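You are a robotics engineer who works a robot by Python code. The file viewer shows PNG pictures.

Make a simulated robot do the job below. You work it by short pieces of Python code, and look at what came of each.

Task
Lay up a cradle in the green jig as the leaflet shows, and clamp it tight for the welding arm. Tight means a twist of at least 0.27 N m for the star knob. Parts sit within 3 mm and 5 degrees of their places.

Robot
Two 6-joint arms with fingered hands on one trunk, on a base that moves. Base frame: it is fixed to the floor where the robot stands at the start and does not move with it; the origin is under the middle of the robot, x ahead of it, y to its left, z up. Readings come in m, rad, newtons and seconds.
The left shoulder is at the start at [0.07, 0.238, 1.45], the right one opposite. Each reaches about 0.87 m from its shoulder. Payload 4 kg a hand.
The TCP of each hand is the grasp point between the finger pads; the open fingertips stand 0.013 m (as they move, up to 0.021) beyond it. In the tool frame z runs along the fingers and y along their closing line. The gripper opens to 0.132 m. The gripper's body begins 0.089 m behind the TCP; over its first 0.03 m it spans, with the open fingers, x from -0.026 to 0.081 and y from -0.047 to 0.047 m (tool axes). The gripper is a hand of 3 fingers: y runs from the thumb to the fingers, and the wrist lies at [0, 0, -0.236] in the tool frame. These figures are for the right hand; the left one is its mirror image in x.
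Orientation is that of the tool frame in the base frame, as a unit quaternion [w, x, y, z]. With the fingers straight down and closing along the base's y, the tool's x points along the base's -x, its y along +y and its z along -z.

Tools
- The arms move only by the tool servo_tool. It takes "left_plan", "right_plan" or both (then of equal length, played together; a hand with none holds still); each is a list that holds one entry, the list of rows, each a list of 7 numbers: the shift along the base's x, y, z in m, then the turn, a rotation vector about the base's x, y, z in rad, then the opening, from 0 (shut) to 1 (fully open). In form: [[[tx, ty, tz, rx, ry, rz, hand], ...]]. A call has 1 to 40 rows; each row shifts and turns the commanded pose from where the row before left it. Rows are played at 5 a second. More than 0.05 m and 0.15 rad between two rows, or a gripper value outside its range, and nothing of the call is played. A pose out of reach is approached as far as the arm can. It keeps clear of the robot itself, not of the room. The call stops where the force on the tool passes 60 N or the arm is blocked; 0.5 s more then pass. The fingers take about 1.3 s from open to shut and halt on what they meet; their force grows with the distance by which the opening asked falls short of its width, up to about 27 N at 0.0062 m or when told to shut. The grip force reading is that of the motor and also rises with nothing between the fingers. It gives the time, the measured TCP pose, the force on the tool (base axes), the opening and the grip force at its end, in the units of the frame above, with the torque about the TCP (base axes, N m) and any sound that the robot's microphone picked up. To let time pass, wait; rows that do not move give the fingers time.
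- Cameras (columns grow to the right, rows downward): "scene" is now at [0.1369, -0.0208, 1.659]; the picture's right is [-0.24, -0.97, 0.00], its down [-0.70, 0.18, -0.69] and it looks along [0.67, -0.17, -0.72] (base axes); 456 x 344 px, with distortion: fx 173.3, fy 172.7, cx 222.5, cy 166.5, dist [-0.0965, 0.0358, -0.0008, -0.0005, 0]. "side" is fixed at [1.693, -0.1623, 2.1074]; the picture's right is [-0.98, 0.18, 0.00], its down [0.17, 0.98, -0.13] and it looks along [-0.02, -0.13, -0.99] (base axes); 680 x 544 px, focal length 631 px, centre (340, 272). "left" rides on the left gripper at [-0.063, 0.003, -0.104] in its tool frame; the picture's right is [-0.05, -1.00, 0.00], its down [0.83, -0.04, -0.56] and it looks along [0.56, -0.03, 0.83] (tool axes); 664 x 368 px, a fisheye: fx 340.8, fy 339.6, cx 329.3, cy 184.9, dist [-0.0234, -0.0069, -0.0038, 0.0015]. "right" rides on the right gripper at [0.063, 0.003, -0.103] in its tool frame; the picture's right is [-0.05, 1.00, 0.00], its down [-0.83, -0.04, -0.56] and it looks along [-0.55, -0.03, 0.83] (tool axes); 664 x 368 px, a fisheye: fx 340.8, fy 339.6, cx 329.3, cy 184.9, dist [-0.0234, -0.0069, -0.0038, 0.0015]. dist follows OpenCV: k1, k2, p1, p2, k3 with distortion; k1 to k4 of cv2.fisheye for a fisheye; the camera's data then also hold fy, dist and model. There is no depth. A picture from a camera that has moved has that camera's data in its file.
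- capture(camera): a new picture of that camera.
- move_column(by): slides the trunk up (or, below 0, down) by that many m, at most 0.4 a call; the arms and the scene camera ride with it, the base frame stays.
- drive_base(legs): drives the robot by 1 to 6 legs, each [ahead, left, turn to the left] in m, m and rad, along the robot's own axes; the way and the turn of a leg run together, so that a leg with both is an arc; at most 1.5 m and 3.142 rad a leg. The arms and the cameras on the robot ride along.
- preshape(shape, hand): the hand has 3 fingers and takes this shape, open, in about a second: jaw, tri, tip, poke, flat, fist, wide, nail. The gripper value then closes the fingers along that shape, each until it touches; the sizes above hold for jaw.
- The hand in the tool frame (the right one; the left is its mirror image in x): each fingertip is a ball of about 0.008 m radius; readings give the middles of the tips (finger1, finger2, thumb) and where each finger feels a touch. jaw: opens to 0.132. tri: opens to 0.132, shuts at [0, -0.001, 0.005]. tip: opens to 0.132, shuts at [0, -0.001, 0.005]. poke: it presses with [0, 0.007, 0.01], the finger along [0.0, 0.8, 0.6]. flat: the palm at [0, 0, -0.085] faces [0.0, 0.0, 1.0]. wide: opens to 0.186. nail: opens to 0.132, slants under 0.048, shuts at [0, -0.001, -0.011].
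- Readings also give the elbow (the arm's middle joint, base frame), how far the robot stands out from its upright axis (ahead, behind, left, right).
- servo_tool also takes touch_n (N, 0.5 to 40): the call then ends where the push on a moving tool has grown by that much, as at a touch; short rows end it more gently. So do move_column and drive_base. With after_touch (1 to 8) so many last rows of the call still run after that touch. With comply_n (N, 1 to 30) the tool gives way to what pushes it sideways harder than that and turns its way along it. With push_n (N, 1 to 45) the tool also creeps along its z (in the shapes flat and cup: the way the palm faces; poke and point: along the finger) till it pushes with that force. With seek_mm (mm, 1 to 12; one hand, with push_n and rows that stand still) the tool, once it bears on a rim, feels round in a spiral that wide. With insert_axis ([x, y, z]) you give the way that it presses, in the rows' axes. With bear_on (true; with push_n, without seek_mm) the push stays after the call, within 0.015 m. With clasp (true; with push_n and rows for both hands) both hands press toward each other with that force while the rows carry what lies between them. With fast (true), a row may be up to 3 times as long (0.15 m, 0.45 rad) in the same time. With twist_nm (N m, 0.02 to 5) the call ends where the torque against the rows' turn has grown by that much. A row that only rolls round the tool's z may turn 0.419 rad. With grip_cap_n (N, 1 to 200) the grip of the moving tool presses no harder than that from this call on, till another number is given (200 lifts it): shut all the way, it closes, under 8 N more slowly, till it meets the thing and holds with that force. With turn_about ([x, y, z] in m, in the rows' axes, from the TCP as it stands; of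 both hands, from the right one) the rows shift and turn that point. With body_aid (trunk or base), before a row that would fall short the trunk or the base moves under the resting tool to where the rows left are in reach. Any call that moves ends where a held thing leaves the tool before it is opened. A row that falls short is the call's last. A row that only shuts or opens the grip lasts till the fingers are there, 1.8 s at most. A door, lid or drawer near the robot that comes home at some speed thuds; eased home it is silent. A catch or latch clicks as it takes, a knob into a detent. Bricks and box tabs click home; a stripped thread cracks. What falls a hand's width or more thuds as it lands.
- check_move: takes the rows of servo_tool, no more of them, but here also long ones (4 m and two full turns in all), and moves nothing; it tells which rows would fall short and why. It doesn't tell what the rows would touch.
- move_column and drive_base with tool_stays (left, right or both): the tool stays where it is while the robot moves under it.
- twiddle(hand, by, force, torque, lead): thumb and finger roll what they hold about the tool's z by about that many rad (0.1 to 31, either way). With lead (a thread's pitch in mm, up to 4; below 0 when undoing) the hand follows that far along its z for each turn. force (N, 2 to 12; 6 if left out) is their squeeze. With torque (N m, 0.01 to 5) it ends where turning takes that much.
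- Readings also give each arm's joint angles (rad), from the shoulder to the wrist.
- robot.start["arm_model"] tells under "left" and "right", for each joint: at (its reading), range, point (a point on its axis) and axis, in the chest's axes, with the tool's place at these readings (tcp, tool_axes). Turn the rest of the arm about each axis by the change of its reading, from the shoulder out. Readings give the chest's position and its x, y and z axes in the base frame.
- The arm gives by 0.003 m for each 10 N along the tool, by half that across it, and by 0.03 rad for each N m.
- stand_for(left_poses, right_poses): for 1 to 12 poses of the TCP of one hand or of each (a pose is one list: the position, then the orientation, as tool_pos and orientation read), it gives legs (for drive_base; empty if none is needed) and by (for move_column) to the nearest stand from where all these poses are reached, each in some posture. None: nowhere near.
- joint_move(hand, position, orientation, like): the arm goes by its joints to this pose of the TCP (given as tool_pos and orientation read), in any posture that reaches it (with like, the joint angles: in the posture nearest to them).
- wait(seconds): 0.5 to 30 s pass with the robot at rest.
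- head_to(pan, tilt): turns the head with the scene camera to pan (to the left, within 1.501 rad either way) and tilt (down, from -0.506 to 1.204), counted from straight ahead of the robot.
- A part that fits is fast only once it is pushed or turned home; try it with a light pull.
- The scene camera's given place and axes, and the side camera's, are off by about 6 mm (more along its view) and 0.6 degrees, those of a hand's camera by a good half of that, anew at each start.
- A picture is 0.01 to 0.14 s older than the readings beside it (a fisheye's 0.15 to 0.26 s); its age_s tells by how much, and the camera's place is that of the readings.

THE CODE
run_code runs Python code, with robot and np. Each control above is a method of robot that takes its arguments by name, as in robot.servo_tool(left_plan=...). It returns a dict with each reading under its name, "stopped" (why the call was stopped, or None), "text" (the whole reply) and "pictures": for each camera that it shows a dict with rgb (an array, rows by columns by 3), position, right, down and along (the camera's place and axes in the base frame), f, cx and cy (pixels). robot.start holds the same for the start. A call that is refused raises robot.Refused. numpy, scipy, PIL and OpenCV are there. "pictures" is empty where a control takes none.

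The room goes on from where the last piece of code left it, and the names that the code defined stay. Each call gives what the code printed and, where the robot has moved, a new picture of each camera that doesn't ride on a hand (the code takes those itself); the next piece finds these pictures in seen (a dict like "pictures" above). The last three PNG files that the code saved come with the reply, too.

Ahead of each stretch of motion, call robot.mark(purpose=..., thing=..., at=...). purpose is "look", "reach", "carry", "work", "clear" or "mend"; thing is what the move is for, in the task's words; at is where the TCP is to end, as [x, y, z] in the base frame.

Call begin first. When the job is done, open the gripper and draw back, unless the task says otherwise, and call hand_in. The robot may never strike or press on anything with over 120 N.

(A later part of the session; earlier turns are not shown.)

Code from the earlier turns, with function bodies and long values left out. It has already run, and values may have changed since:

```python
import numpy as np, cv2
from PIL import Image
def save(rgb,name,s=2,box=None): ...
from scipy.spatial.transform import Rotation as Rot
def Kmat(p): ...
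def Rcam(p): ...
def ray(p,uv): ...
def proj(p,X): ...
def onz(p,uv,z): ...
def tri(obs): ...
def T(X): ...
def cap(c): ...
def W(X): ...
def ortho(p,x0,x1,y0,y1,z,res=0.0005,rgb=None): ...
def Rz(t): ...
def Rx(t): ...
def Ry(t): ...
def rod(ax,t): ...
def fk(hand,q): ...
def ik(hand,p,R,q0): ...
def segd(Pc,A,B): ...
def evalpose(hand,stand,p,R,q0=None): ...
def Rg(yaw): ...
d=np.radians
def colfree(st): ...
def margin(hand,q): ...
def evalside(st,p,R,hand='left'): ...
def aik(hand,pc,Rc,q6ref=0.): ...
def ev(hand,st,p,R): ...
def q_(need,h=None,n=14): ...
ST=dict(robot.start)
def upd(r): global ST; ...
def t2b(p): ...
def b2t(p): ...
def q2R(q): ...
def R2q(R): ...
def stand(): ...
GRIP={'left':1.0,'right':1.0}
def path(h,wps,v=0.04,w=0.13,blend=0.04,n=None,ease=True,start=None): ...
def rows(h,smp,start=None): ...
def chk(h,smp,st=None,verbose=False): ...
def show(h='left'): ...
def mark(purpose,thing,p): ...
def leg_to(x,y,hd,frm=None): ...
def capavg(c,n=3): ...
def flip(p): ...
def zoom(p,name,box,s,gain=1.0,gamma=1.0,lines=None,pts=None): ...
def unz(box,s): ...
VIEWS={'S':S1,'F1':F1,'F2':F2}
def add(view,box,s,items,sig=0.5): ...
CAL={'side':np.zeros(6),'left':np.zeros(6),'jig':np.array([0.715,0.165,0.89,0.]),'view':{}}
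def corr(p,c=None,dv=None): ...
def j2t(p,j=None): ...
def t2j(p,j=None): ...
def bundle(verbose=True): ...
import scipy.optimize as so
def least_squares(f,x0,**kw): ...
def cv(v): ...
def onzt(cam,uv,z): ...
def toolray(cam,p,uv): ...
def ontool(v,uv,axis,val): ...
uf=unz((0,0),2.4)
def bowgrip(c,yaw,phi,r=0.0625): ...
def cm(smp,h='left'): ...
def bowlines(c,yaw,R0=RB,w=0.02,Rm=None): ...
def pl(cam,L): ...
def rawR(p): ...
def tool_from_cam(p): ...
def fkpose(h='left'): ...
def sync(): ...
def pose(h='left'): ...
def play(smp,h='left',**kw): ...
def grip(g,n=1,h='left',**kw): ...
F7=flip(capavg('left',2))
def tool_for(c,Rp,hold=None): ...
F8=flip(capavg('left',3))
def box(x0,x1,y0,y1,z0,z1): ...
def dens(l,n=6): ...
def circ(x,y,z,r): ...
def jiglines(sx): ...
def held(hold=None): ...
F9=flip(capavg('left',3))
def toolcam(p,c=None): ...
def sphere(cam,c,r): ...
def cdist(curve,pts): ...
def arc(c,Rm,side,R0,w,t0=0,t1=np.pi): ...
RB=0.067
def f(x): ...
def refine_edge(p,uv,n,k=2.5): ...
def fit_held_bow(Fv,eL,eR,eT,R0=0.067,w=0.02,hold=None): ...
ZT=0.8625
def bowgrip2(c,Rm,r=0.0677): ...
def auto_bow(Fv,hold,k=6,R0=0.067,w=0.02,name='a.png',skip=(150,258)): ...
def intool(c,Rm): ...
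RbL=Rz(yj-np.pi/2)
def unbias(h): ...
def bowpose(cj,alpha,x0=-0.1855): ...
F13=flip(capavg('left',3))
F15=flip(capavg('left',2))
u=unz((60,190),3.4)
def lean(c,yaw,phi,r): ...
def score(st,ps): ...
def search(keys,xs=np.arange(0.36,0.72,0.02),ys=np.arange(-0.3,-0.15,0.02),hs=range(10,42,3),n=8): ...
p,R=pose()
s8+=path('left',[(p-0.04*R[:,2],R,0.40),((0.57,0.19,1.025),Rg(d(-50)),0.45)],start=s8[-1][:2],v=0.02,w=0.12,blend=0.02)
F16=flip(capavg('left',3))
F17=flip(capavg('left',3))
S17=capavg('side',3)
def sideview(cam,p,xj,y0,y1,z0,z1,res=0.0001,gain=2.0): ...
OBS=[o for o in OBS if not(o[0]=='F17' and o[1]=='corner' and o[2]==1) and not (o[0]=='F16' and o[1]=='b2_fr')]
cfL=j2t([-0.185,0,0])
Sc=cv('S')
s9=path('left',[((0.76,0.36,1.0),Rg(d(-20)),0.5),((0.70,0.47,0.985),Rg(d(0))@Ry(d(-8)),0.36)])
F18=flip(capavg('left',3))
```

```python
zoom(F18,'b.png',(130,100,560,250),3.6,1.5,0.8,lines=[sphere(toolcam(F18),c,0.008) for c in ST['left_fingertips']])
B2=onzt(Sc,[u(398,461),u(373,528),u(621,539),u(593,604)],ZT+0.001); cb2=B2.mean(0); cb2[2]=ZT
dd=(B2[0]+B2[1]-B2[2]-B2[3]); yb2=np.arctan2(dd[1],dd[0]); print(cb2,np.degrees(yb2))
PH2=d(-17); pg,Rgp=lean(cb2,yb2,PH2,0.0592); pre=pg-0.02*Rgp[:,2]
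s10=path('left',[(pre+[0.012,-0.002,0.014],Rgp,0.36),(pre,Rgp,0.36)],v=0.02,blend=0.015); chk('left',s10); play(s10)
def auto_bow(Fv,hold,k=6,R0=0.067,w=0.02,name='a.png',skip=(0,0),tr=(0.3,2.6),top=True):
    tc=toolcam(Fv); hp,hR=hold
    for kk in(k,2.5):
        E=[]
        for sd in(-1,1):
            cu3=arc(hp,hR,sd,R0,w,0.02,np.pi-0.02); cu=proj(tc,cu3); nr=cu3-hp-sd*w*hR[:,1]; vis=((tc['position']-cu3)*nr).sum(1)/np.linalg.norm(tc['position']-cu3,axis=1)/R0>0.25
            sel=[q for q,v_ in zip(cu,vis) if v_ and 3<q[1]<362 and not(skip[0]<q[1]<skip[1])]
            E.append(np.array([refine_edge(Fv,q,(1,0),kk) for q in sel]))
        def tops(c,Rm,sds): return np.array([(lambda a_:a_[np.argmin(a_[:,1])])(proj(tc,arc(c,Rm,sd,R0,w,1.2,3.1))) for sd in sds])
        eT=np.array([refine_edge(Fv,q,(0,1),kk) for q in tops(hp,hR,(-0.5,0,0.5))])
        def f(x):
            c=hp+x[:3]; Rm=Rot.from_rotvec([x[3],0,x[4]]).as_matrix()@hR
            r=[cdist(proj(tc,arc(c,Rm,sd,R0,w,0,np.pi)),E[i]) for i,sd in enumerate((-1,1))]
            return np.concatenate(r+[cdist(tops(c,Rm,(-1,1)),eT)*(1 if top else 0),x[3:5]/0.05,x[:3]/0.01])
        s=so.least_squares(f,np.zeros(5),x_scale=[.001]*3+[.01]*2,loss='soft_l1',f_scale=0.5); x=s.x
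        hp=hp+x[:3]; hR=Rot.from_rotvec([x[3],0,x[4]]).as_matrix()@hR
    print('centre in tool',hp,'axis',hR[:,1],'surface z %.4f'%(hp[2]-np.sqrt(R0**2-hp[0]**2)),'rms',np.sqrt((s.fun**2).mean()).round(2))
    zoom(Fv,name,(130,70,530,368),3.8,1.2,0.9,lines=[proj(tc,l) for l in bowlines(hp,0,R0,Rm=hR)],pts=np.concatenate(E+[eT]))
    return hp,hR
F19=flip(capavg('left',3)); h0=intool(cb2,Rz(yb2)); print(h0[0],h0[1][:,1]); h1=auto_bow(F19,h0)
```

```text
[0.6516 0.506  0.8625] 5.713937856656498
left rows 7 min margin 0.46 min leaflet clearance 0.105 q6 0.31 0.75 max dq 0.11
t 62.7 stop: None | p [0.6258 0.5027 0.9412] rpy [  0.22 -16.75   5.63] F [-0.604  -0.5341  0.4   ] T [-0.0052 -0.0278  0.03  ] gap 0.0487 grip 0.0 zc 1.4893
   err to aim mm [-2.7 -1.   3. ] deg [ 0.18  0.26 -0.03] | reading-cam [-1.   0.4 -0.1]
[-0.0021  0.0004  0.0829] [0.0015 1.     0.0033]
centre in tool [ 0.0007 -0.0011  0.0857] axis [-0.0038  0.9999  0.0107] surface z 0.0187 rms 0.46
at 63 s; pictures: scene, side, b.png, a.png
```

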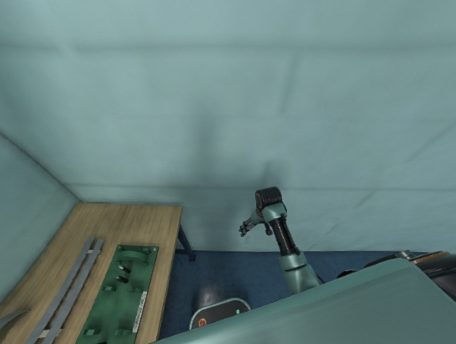

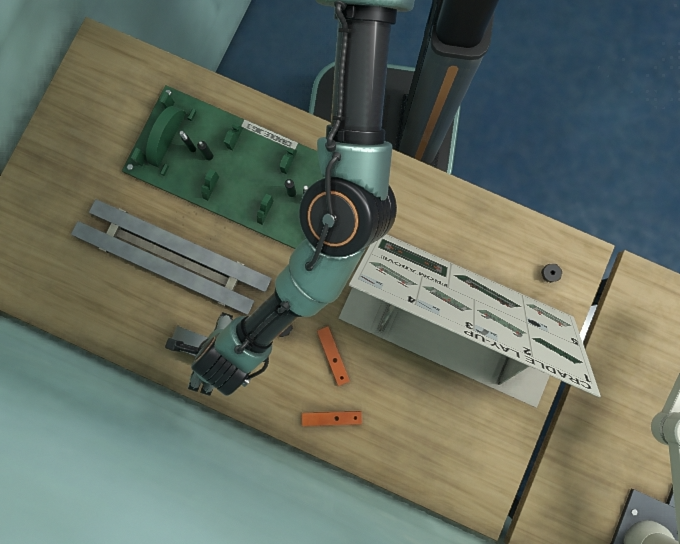

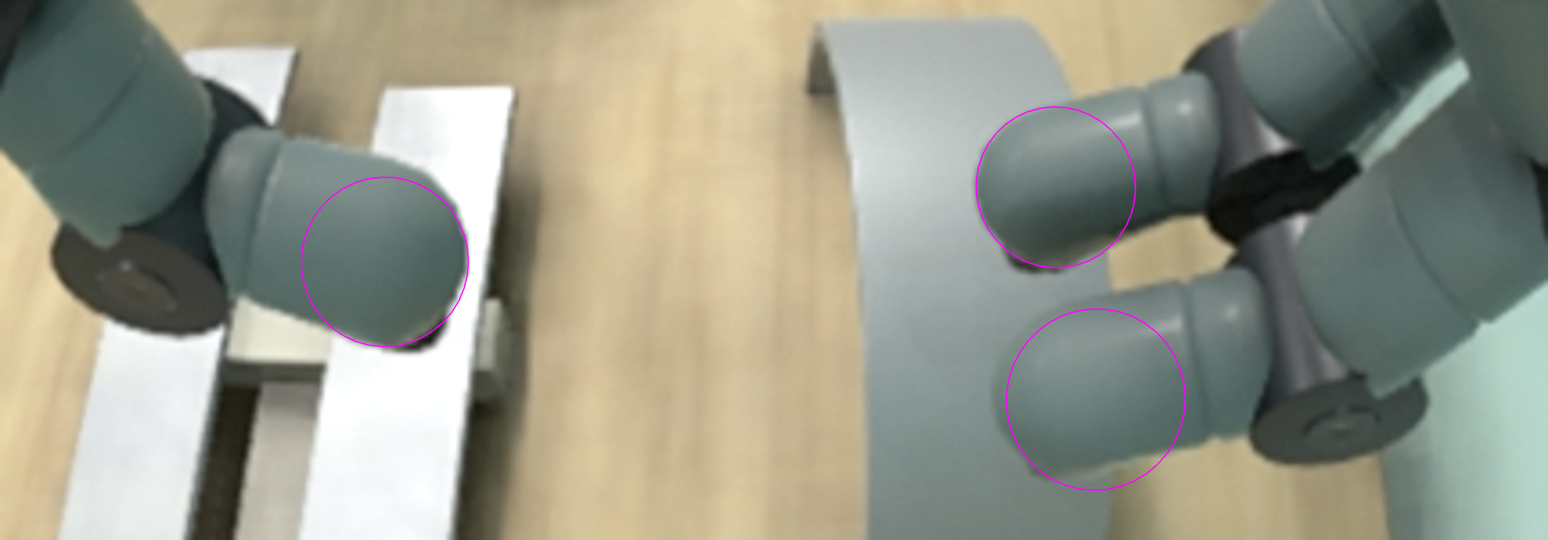

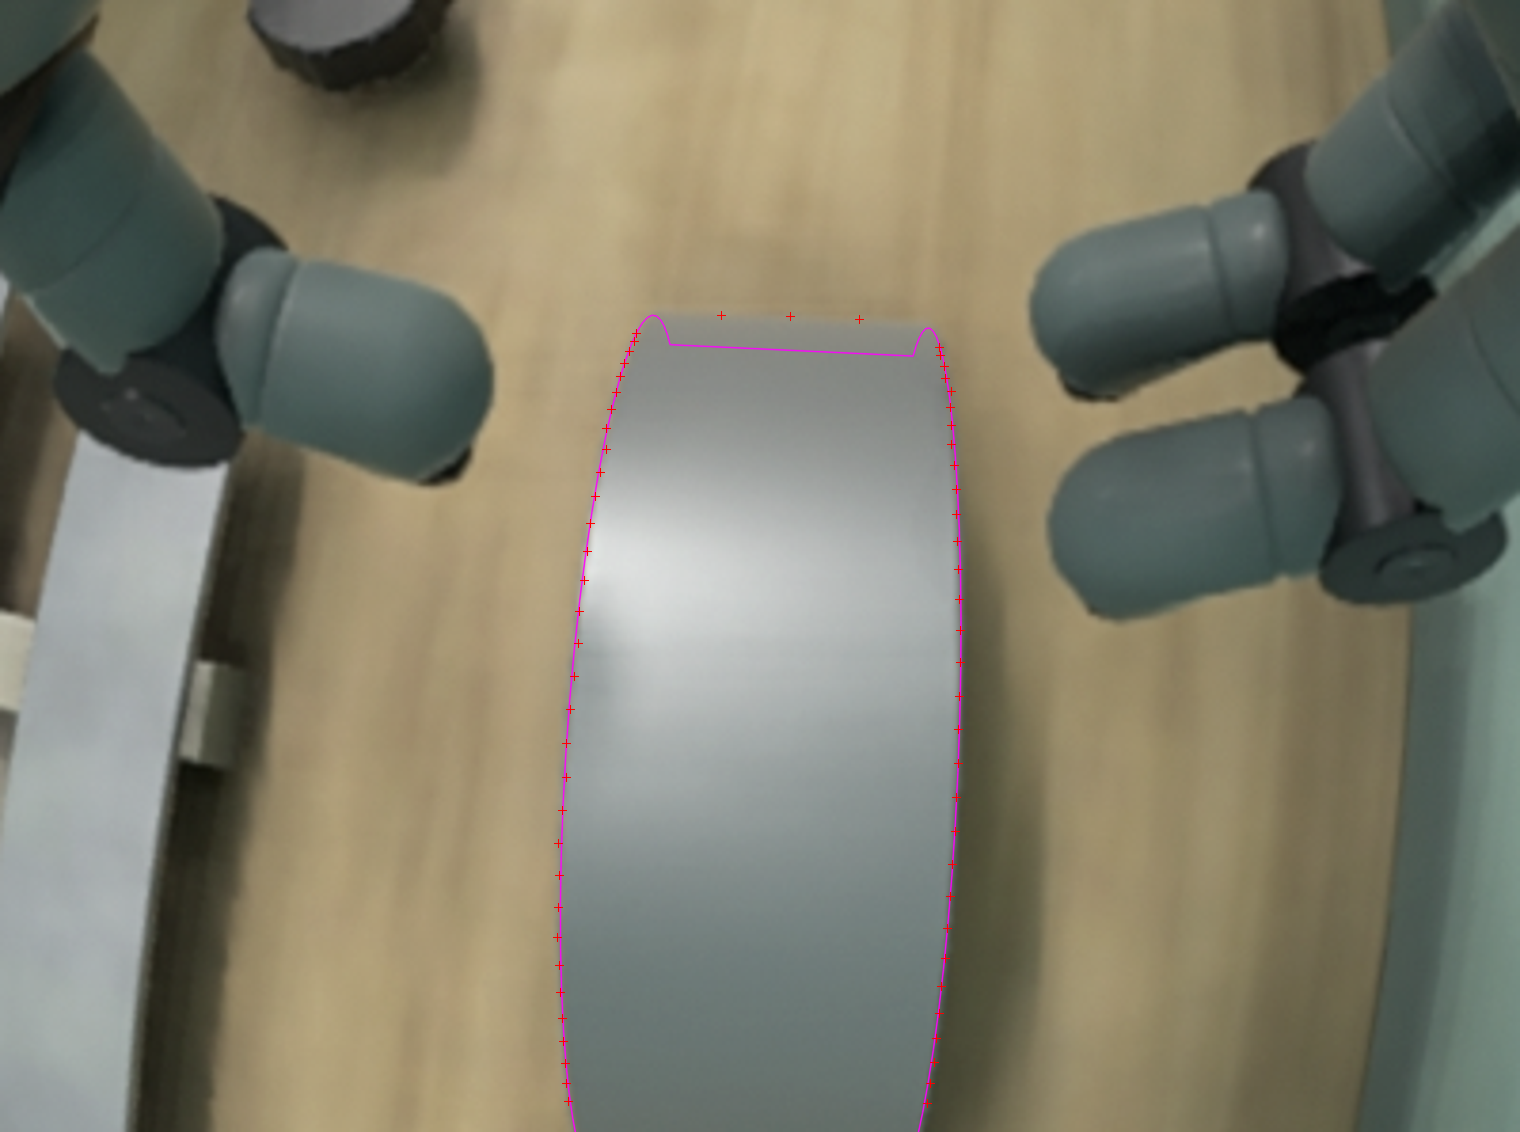

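```python
p,R=pose(); dl=np.array([-0.001,-0.0003,0.0248])
play(path('left',[(p+R@dl,Rgp,0.36)],v=0.008))
F20=flip(capavg('left',3)); h0=intool(cb2,Rz(yb2)); print(h0[0],h0[1][:,1]); h1=auto_bow(F20,(h1[0]-dl,h1[1]))
```

```text
t 64.2 stop: None | p [0.6327 0.5058 0.9161] rpy [  0.04 -17.2    5.73] F [-0.0564  0.0826 -1.    ] T [0. 0. 0.] gap 0.0487 grip 0.1 zc 1.4893
   err to aim mm [-1.2  2.6 -1.7] deg [ 0.06 -0.19  0.02] | reading-cam [ 0.1 -2.7 -0.2]
[-0.0021 -0.0018  0.0568] [-0.0002  1.      0.0007]
centre in tool [-0.0004 -0.0002  0.0595] axis [-0.0068  1.     -0.0028] surface z -0.0075 rms 0.51
at 64 s; pictures: scene, side, a.png
```

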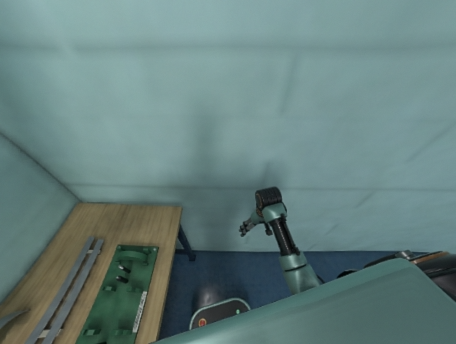

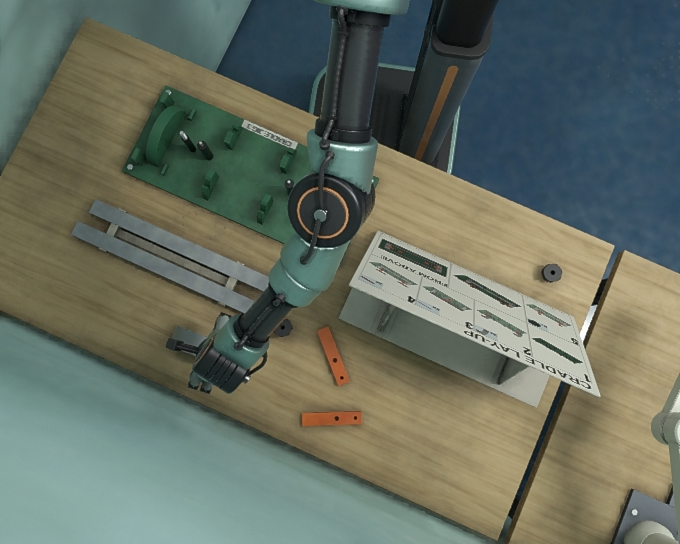

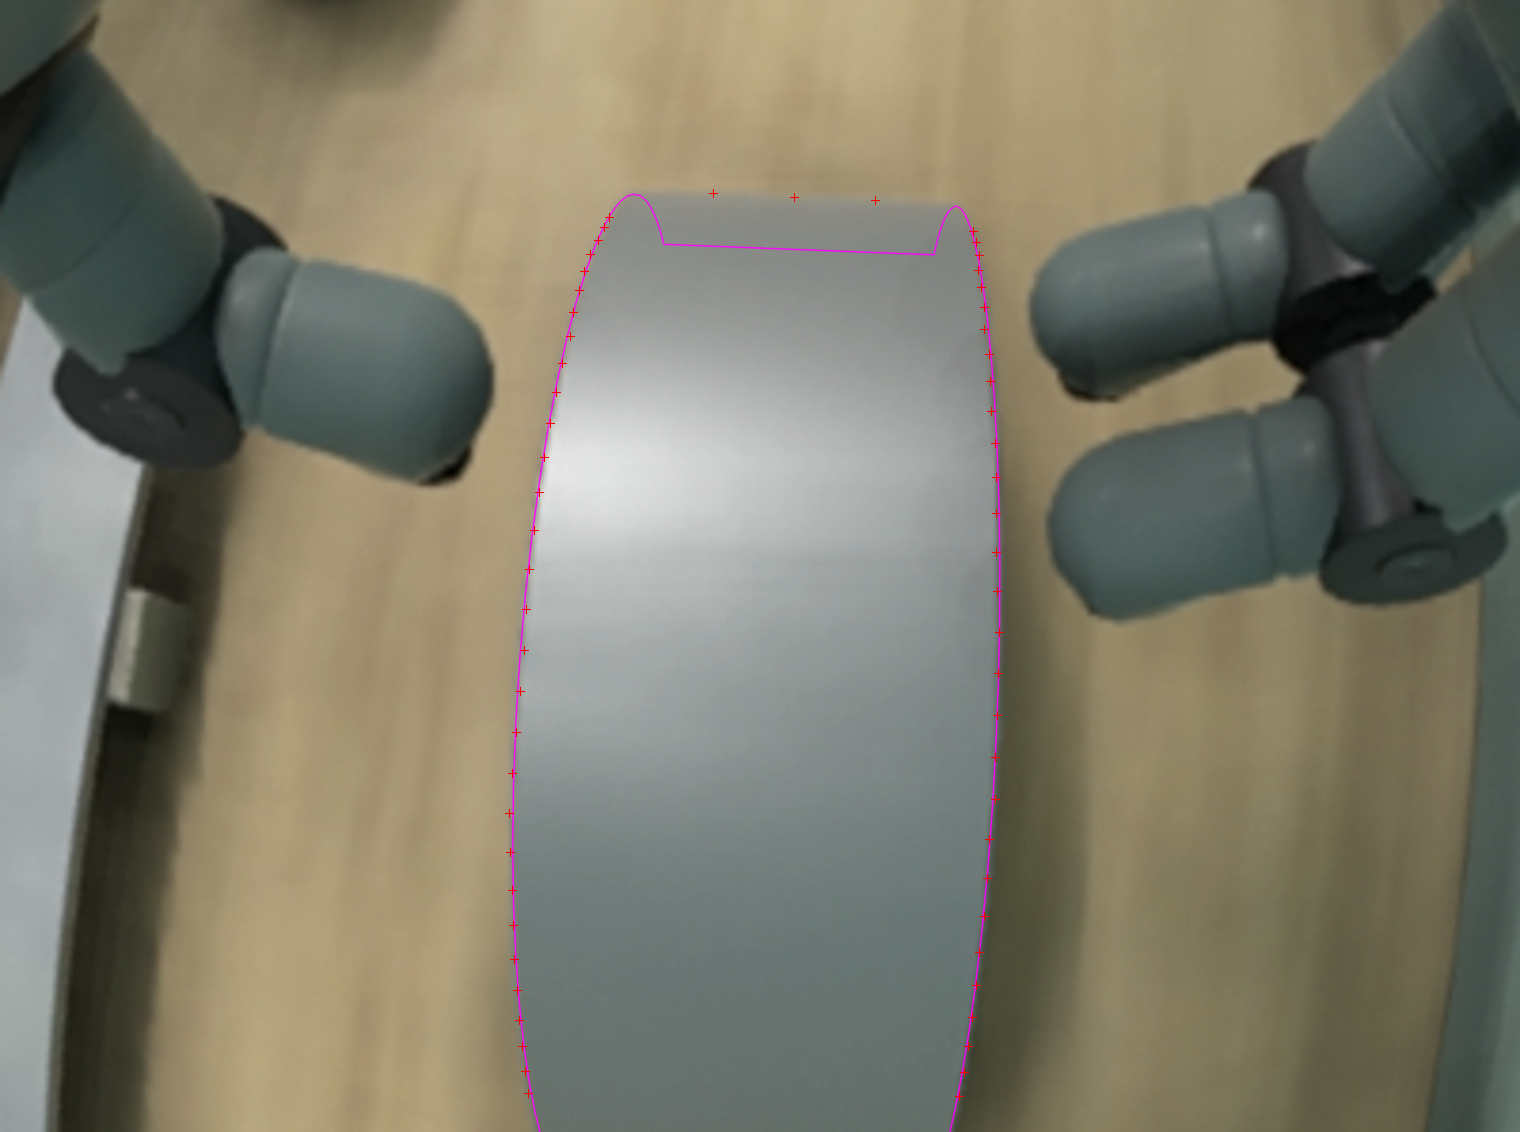

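```python
grip(0.0,grip_cap_n=12); print([l for l in ST['text'].split('\n') if 'mean' in l])
F21=flip(capavg('left',3)); h2=auto_bow(F21,h1,skip=(130,240))
```

```text
t 65.3 stop: None | p [0.6321 0.506  0.9164] rpy [  0.08 -17.13   5.7 ] F [-0.139   0.0261  2.1   ] T [ 0.0113 -0.0165 -0.01  ] gap 0.0351 grip 5.2 zc 1.4893
   tips [[-0.0119, 0.0255, -0.0109], [0.0132, 0.0247, -0.01], [0.0004, -0.0264, -0.0121]]
    ['left_touch: [[-0.011, 0.0196, -0.0083], [0.0114, 0.0197, -0.0067], [0.0, -0.0192, -0.0084]]']
['left_mean force: [0.17, 0.18, 0.66]', 'right_mean force: [0.08, 0.27, 0.0]']
centre in tool [-0.0008 -0.0011  0.0588] axis [-0.0088  0.9999 -0.0072] surface z -0.0082 rms 0.38
at 65 s; pictures: scene, side, a.png
```

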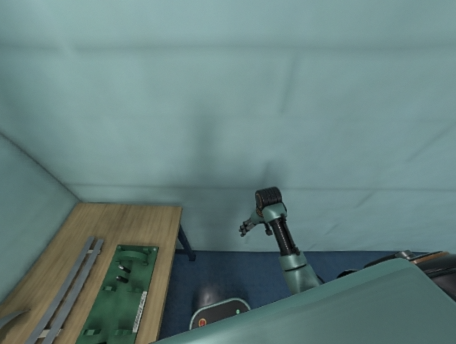

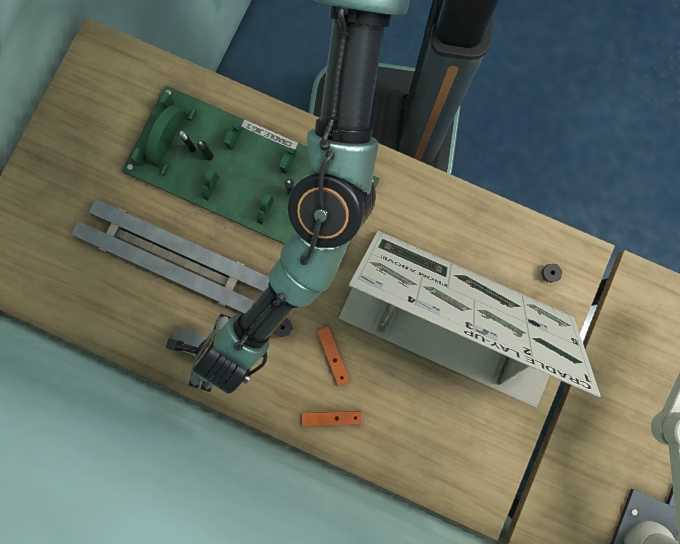

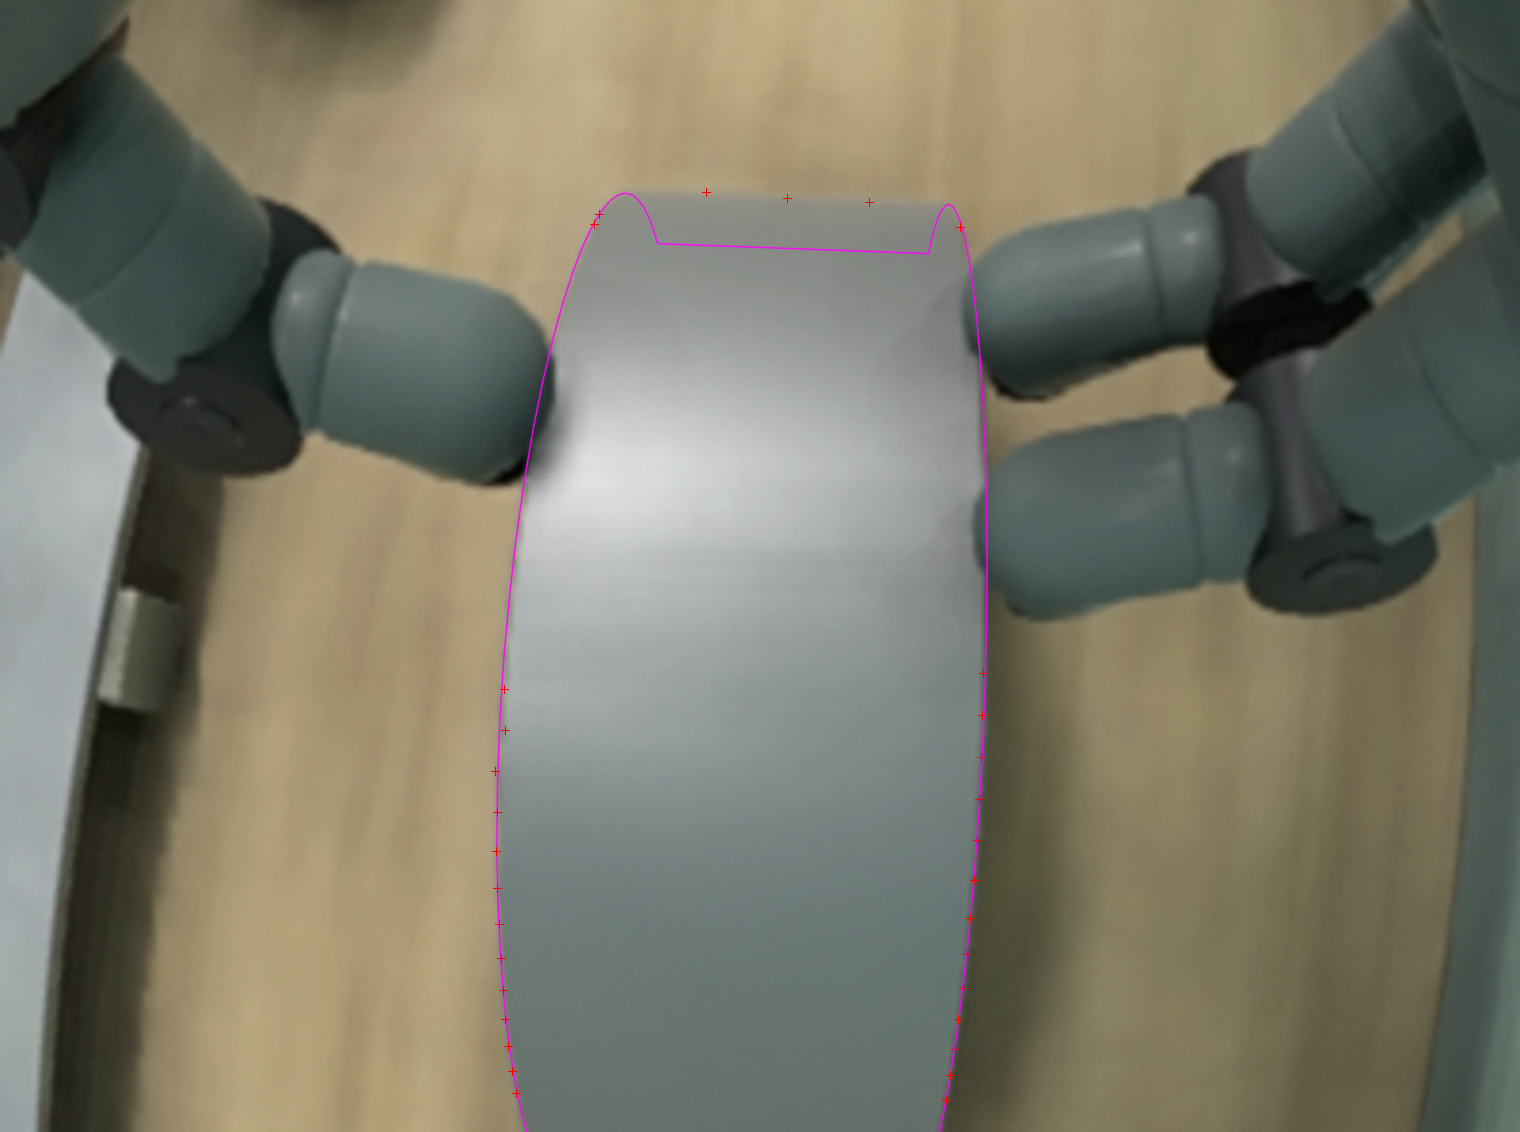

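```python
def onplane(Fv,uv,axis,val):
    tc=toolcam(Fv); dd=ray(tc,uv)[0]; o=tc['position']; return o+dd*(val-o[axis])/dd[axis]
u21=unz((130,70),3.8)
for nm,Fv,items in(('jaw 0.0165',F13,[('thPIP',uf(385,325),-0.011),('thDIP',uf(608,450),-0.0105),('f1PIP',uf(1218,430),-0.0215),('f1DIP',uf(1022,552),-0.0205)]),
  ('jaw 0.0366',F7,[('thPIP',uf(325,312),-0.011),('thDIP',uf(528,443),-0.0105),('f1PIP',uf(1278,415),-0.0215),('f1DIP',uf(1100,553),-0.0205)]),
  ('jaw 0.004',F8,[('thPIP',uf(410,330),-0.011),('thDIP',uf(648,447),-0.0105),('f1PIP',uf(1195,432),-0.0215),('f1DIP',uf(988,556),-0.0205)]),
  ('nail 0.0487',F18,[('thPIP',uf(240,278),-0.011),('thDIP',uf(403,427),-0.0105),('f1PIP',uf(1418,378),-0.0215),('f1DIP',uf(1205,523),-0.0205)]),
  ('nail 0.035',F21,[('thDIP',u21(205,418),-0.0105),('f1DIP',u21(1343,572),-0.0205)])):
    print(nm,[(n,onplane(Fv,uv,0,x)[1:].round(4).tolist()) for n,uv,x in items])
zoom(F21,'a.png',(220,135,450,245),6.5,1.8,0.7)
```

```text
jaw 0.0165 [('thPIP', [-0.045, -0.0431]), ('thDIP', [-0.0237, -0.0188]), ('f1PIP', [0.0412, -0.0438]), ('f1DIP', [0.0278, -0.015])]
jaw 0.0366 [('thPIP', [-0.0523, -0.0455]), ('thDIP', [-0.0343, -0.0197]), ('f1PIP', [0.0468, -0.0468]), ('f1DIP', [0.038, -0.015])]
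jaw 0.004 [('thPIP', [-0.0421, -0.0422]), ('thDIP', [-0.0184, -0.0199]), ('f1PIP', [0.0388, -0.0433]), ('f1DIP', [0.0237, -0.0137])]
nail 0.0487 [('thPIP', [-0.062, -0.0518]), ('thDIP', [-0.0519, -0.0222]), ('f1PIP', [0.061, -0.0543]), ('f1DIP', [0.0493, -0.0232])]
nail 0.035 [('thDIP', [-0.0463, -0.0214]), ('f1DIP', [0.0438, -0.0215])]
at 65 s; pictures: a.png
```

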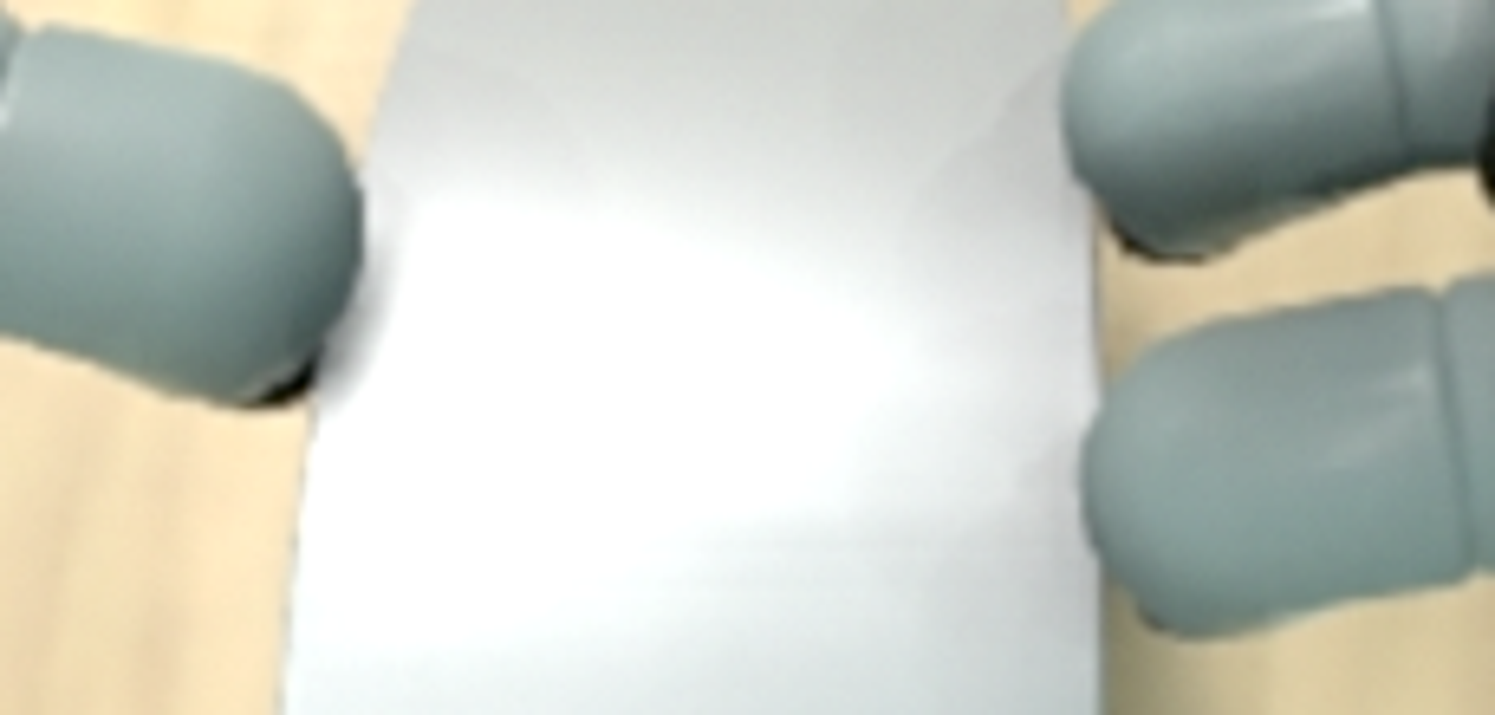

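```python
mark('mend','second bow',pose()[0]+0.0105*pose()[1][:,2])
r=upd(robot.preshape(shape='jaw',hand='left')); GRIP['left']=1.0; sync(); show()
p,R=pose(); Rn=R@Rx(d(-3.0)); dl=np.array([-0.001,-0.002,0.0110])
play(path('left',[(p+R@dl,Rn,0.4)],n=5))
grip(0.0,grip_cap_n=18)
F22=flip(capavg('left',3)); h3=auto_bow(F22,(np.array([-0.001,0.001,0.0475]),Rx(d(3))@h2[1]),k=8)
```

```text
t 66.2 stop: None | p [0.6322 0.5055 0.9161] rpy [  0.06 -17.15   5.72] F [-0.1609 -0.4734  1.    ] T [-0.0195  0.0109  0.02  ] gap 0.1258 grip 0.0 zc 1.4892
t 67.8 stop: None | p [0.64   0.5009 0.9059] rpy [  2.68 -17.19   5.84] F [0.1567 0.8339 0.2   ] T [-0.0634 -0.0313  0.01  ] gap 0.0713 grip 0.0 zc 1.4893
   err to aim mm [ 3.4 -3.1 -0. ] deg [-0.36 -0.07  0.01] | reading-cam [-1.3 -0.9  1.2]
t 70.9 stop: None | p [0.6371 0.5026 0.9083] rpy [  2.74 -17.1    5.96] F [-0.2038  0.8297 -0.2   ] T [ 0.053  -0.0243  0.04  ] gap 0.0021 grip 12.5 zc 1.4892
   tips [[-0.0124, 0.005, 0.0034], [0.0125, 0.0051, 0.0023], [-0.0004, -0.0039, 0.0008]]
    ['left_touch: [[-0.0112, 0.015, -0.0149], [0.0126, 0.017, -0.016], [-0.0019, -0.0202, -0.0324]]']
centre in tool [-0.0001 -0.0037  0.0459] axis [0.0452 0.9926 0.1124] surface z -0.0211 rms 1.8
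at 71 s; pictures: scene, side, a.png
```

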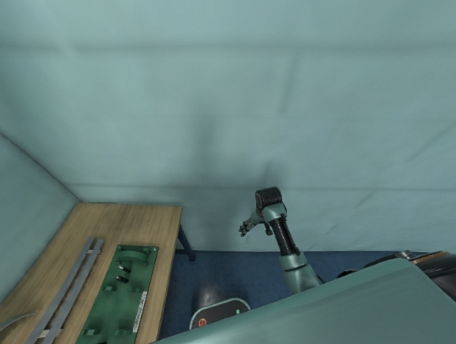

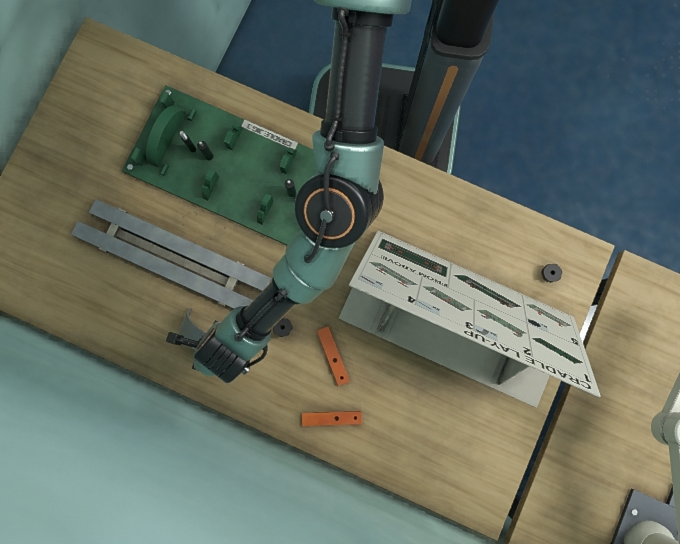

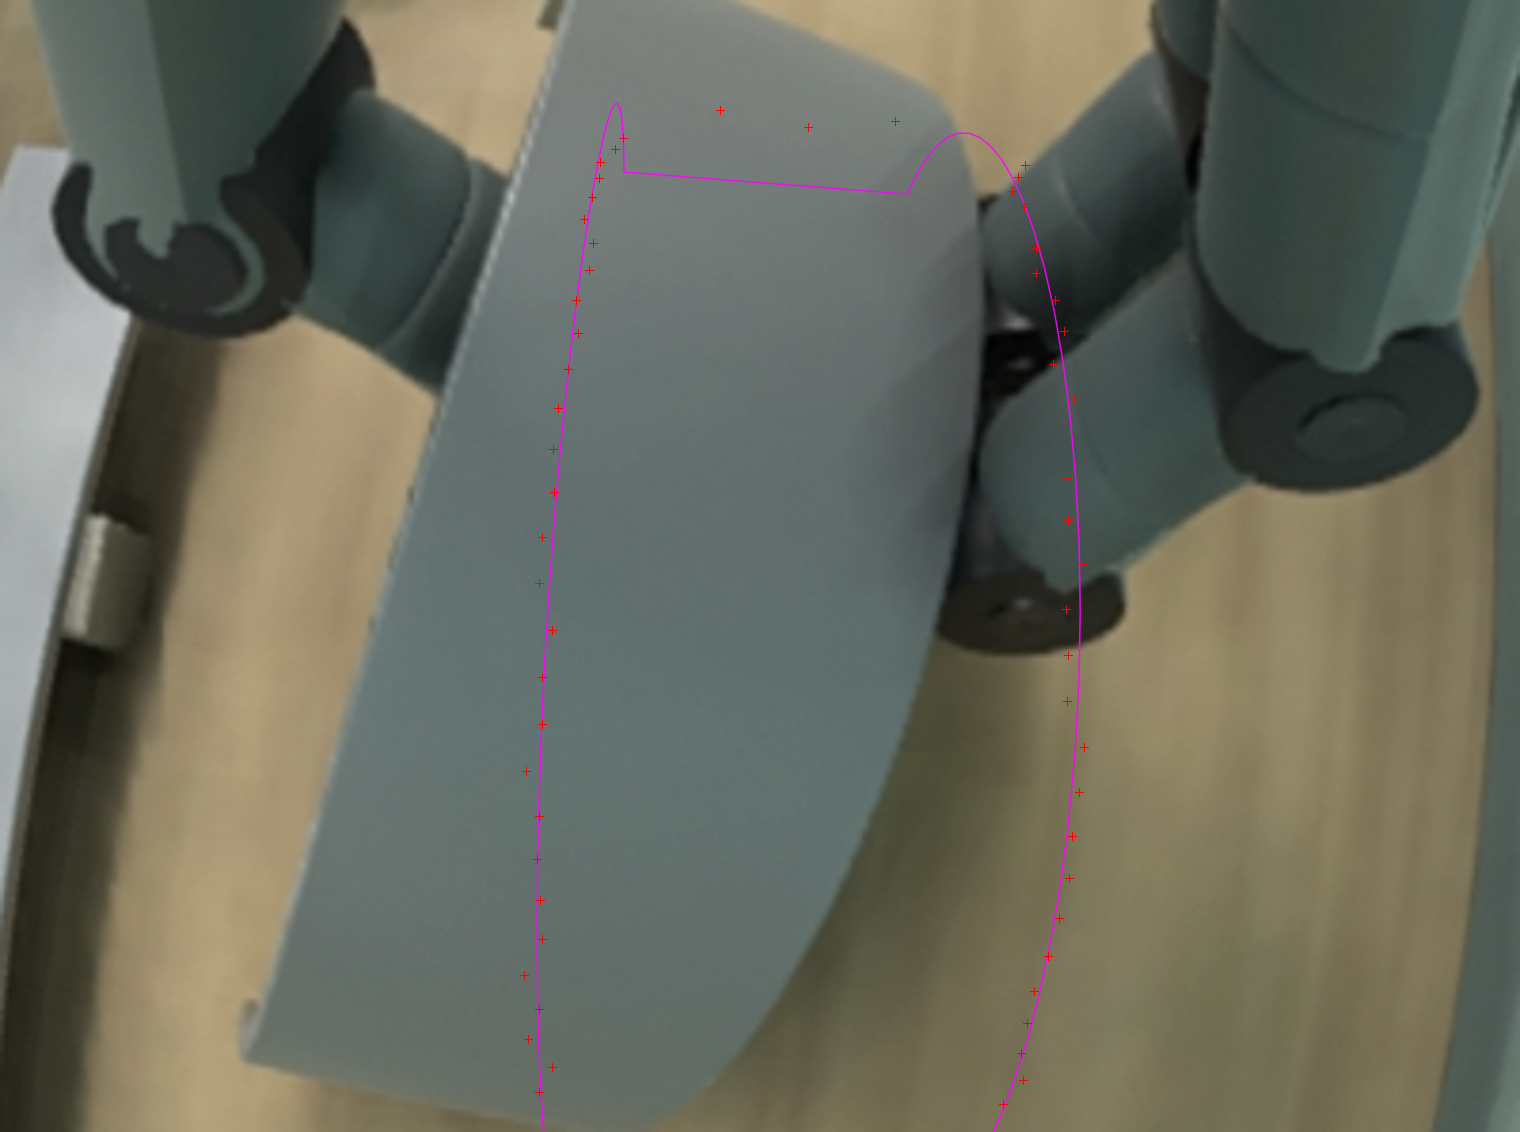

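```python
tc=toolcam(F22)
eL=np.array([u21(*q) for q in[(575,5),(505,220),(435,420),(375,630),(315,840),(270,990)]]); eR=np.array([u21(*q) for q in[(975,200),(980,350),(965,520),(920,700),(850,870),(780,990),(690,1100)]]); eT=np.array([u21(735,0),u21(915,78)])
hp0=np.array([0,-0.03,0.04]); hR0=Rx(d(27))@h2[1]
def f(x):
    c=hp0+x[:3]; Rm=Rot.from_rotvec(x[3:]).as_matrix()@hR0
    tp=np.array([(lambda a_:a_[np.argmin(a_[:,1]*0.92-a_[:,0]*0.39)])(proj(tc,arc(c,Rm,sd,RB,0.02,1.2,3.1))) for sd in(-1,1)])
    return np.concatenate([cdist(proj(tc,arc(c,Rm,-1,RB,0.02)),eL),cdist(proj(tc,arc(c,Rm,1,RB,0.02)),eR),cdist(tp,eT),cdist(proj(tc,np.array([c+Rm@[RB,y,0] for y in(-0.03,0,0.03)])),np.array([u21(250,1060),u21(560,1125)]))])
s=so.least_squares(f,np.zeros(6),x_scale=[.001]*3+[.01]*3); x=s.x; hp=hp0+x[:3]; hR=Rot.from_rotvec(x[3:]).as_matrix()@hR0; print(hp,hR,s.fun.round(1))
c,Rm=held((hp,hR)); print(c,Rm,'feet',np.array([[sx*RB,sy*0.02,0] for sx in(1,-1) for sy in(-1,1)])@Rm.T+c,'com',c+Rm@[0,0,0.042])
zoom(F22,'a.png',(0,0,664,368),2.4,lines=[proj(tc,l) for l in bowlines(hp,0,RB,Rm=hR)])
print([l for l in ST['text'].split('\n') if 'mean' in l])
```

```text
[ 0.0084 -0.0305  0.0309] [[-0.9941 -0.0322 -0.1035]
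 [-0.0753  0.8923  0.4452]
 [ 0.0781  0.4503 -0.8894]] [ 1.5  0.6 -1.1 -0.   0.6  0.9 -0.8 -1.4  0.1  0.4 -0.5 -1.2  0.2 -1.1 -1.1  0.7  1.1]
[0.6416 0.4739 0.8749] [[ 0.9763  0.0549 -0.2095]
 [ 0.0301  0.9235  0.3824]
 [ 0.2144 -0.3797  0.8999]] feet [[0.7059 0.4575 0.8969]
 [0.7081 0.4944 0.8817]
 [0.5751 0.4534 0.8682]
 [0.5773 0.4904 0.853 ]] com [0.6328 0.49   0.9127]
['left_mean force: [0.01, 0.12, 0.07]', 'right_mean force: [-0.01, 0.06, -0.02]']
at 71 s; pictures: a.png
```

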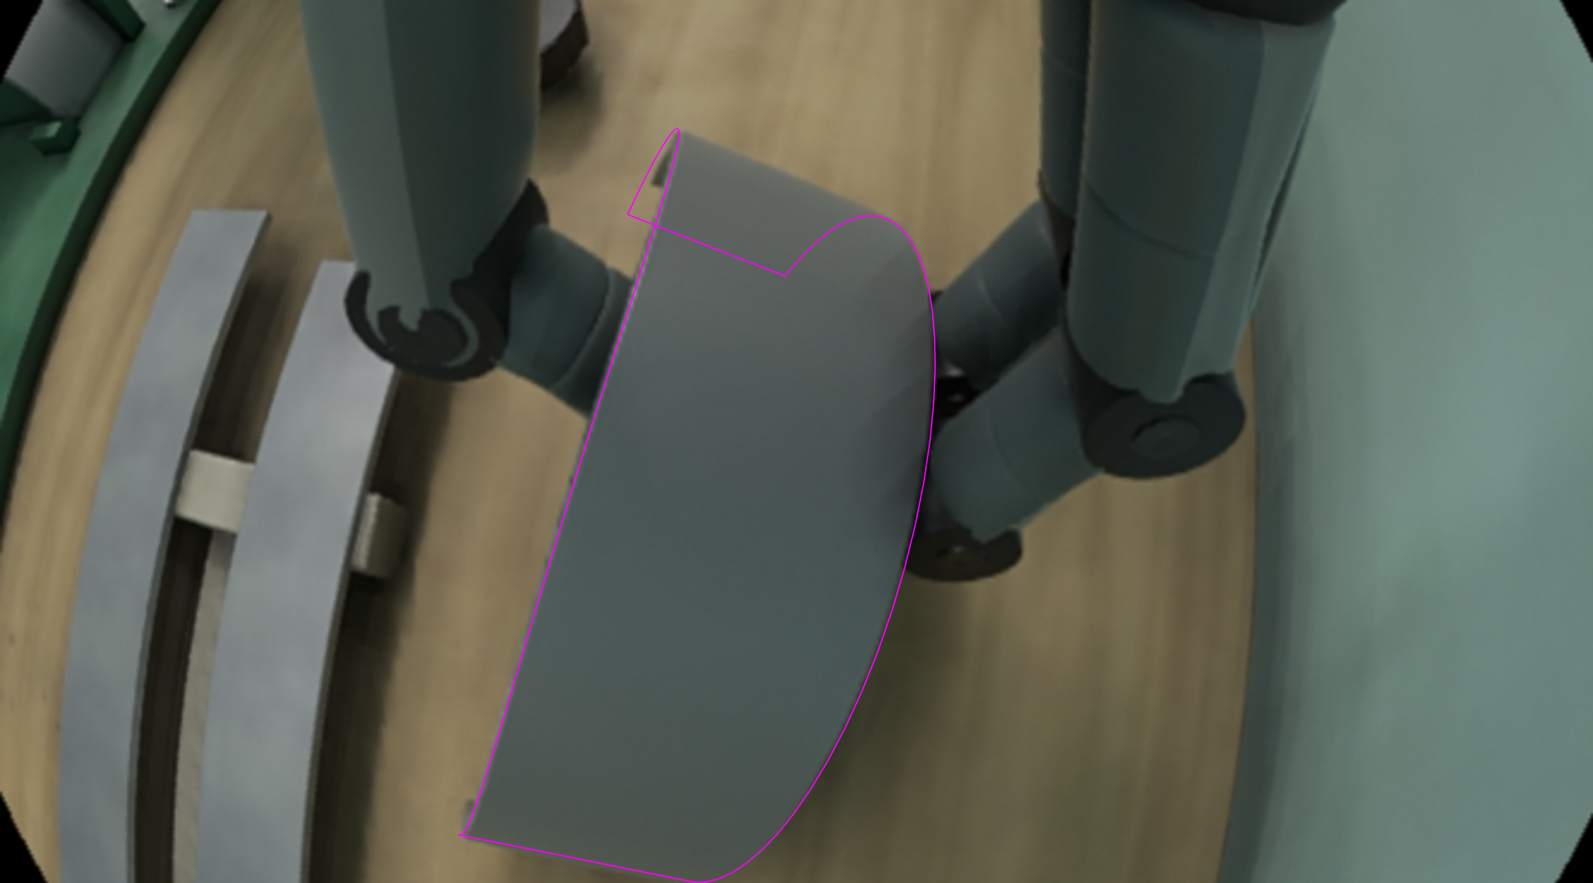

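```python
p,R=pose(); mark('mend','second bow',p+[0.002,-0.027,0.004])
ay=Rz(yb2)[:,1]
sq=[(p-ay*dy+[0,0,dz],R,g) for dy,dz,g in((0.002,0,0.03),(0.005,0.0005,0.06),(0.009,0.001,0.10),(0.013,0.001,0.14),(0.017,0.001,0.18),(0.021,0.001,0.22),(0.024,0.001,0.26),(0.026,0.001,0.30),(0.027,0.001,0.34),(0.027,0.001,0.38))]
play(sq); print(ST['left_fingertips'])
F23=flip(capavg('left',3)); h3=auto_bow(F23,(np.array([0.0,0.0,0.051]),Rx(d(3))@h2[1]),k=10)
```

```text
t 74.0 stop: None | p [0.6428 0.4754 0.9092] rpy [  2.71 -17.12   5.89] F [0.048  0.6385 0.2   ] T [0.0165 0.0113 0.    ] gap 0.0494 grip 0.1 zc 1.4892
   err to aim mm [ 3.  -0.4 -0.1] deg [-0.03 -0.02 -0.08] | reading-cam [-1.5 -1.6 -0.1]
[[-0.0125, 0.0327, 0.0049], [0.012, 0.0329, 0.006], [-0.0003, -0.034, 0.0037]]
centre in tool [-0.0033 -0.0012  0.0471] axis [0.0453 0.9984 0.0349] surface z -0.0198 rms 1.58
at 74 s; pictures: scene, side, a.png
```

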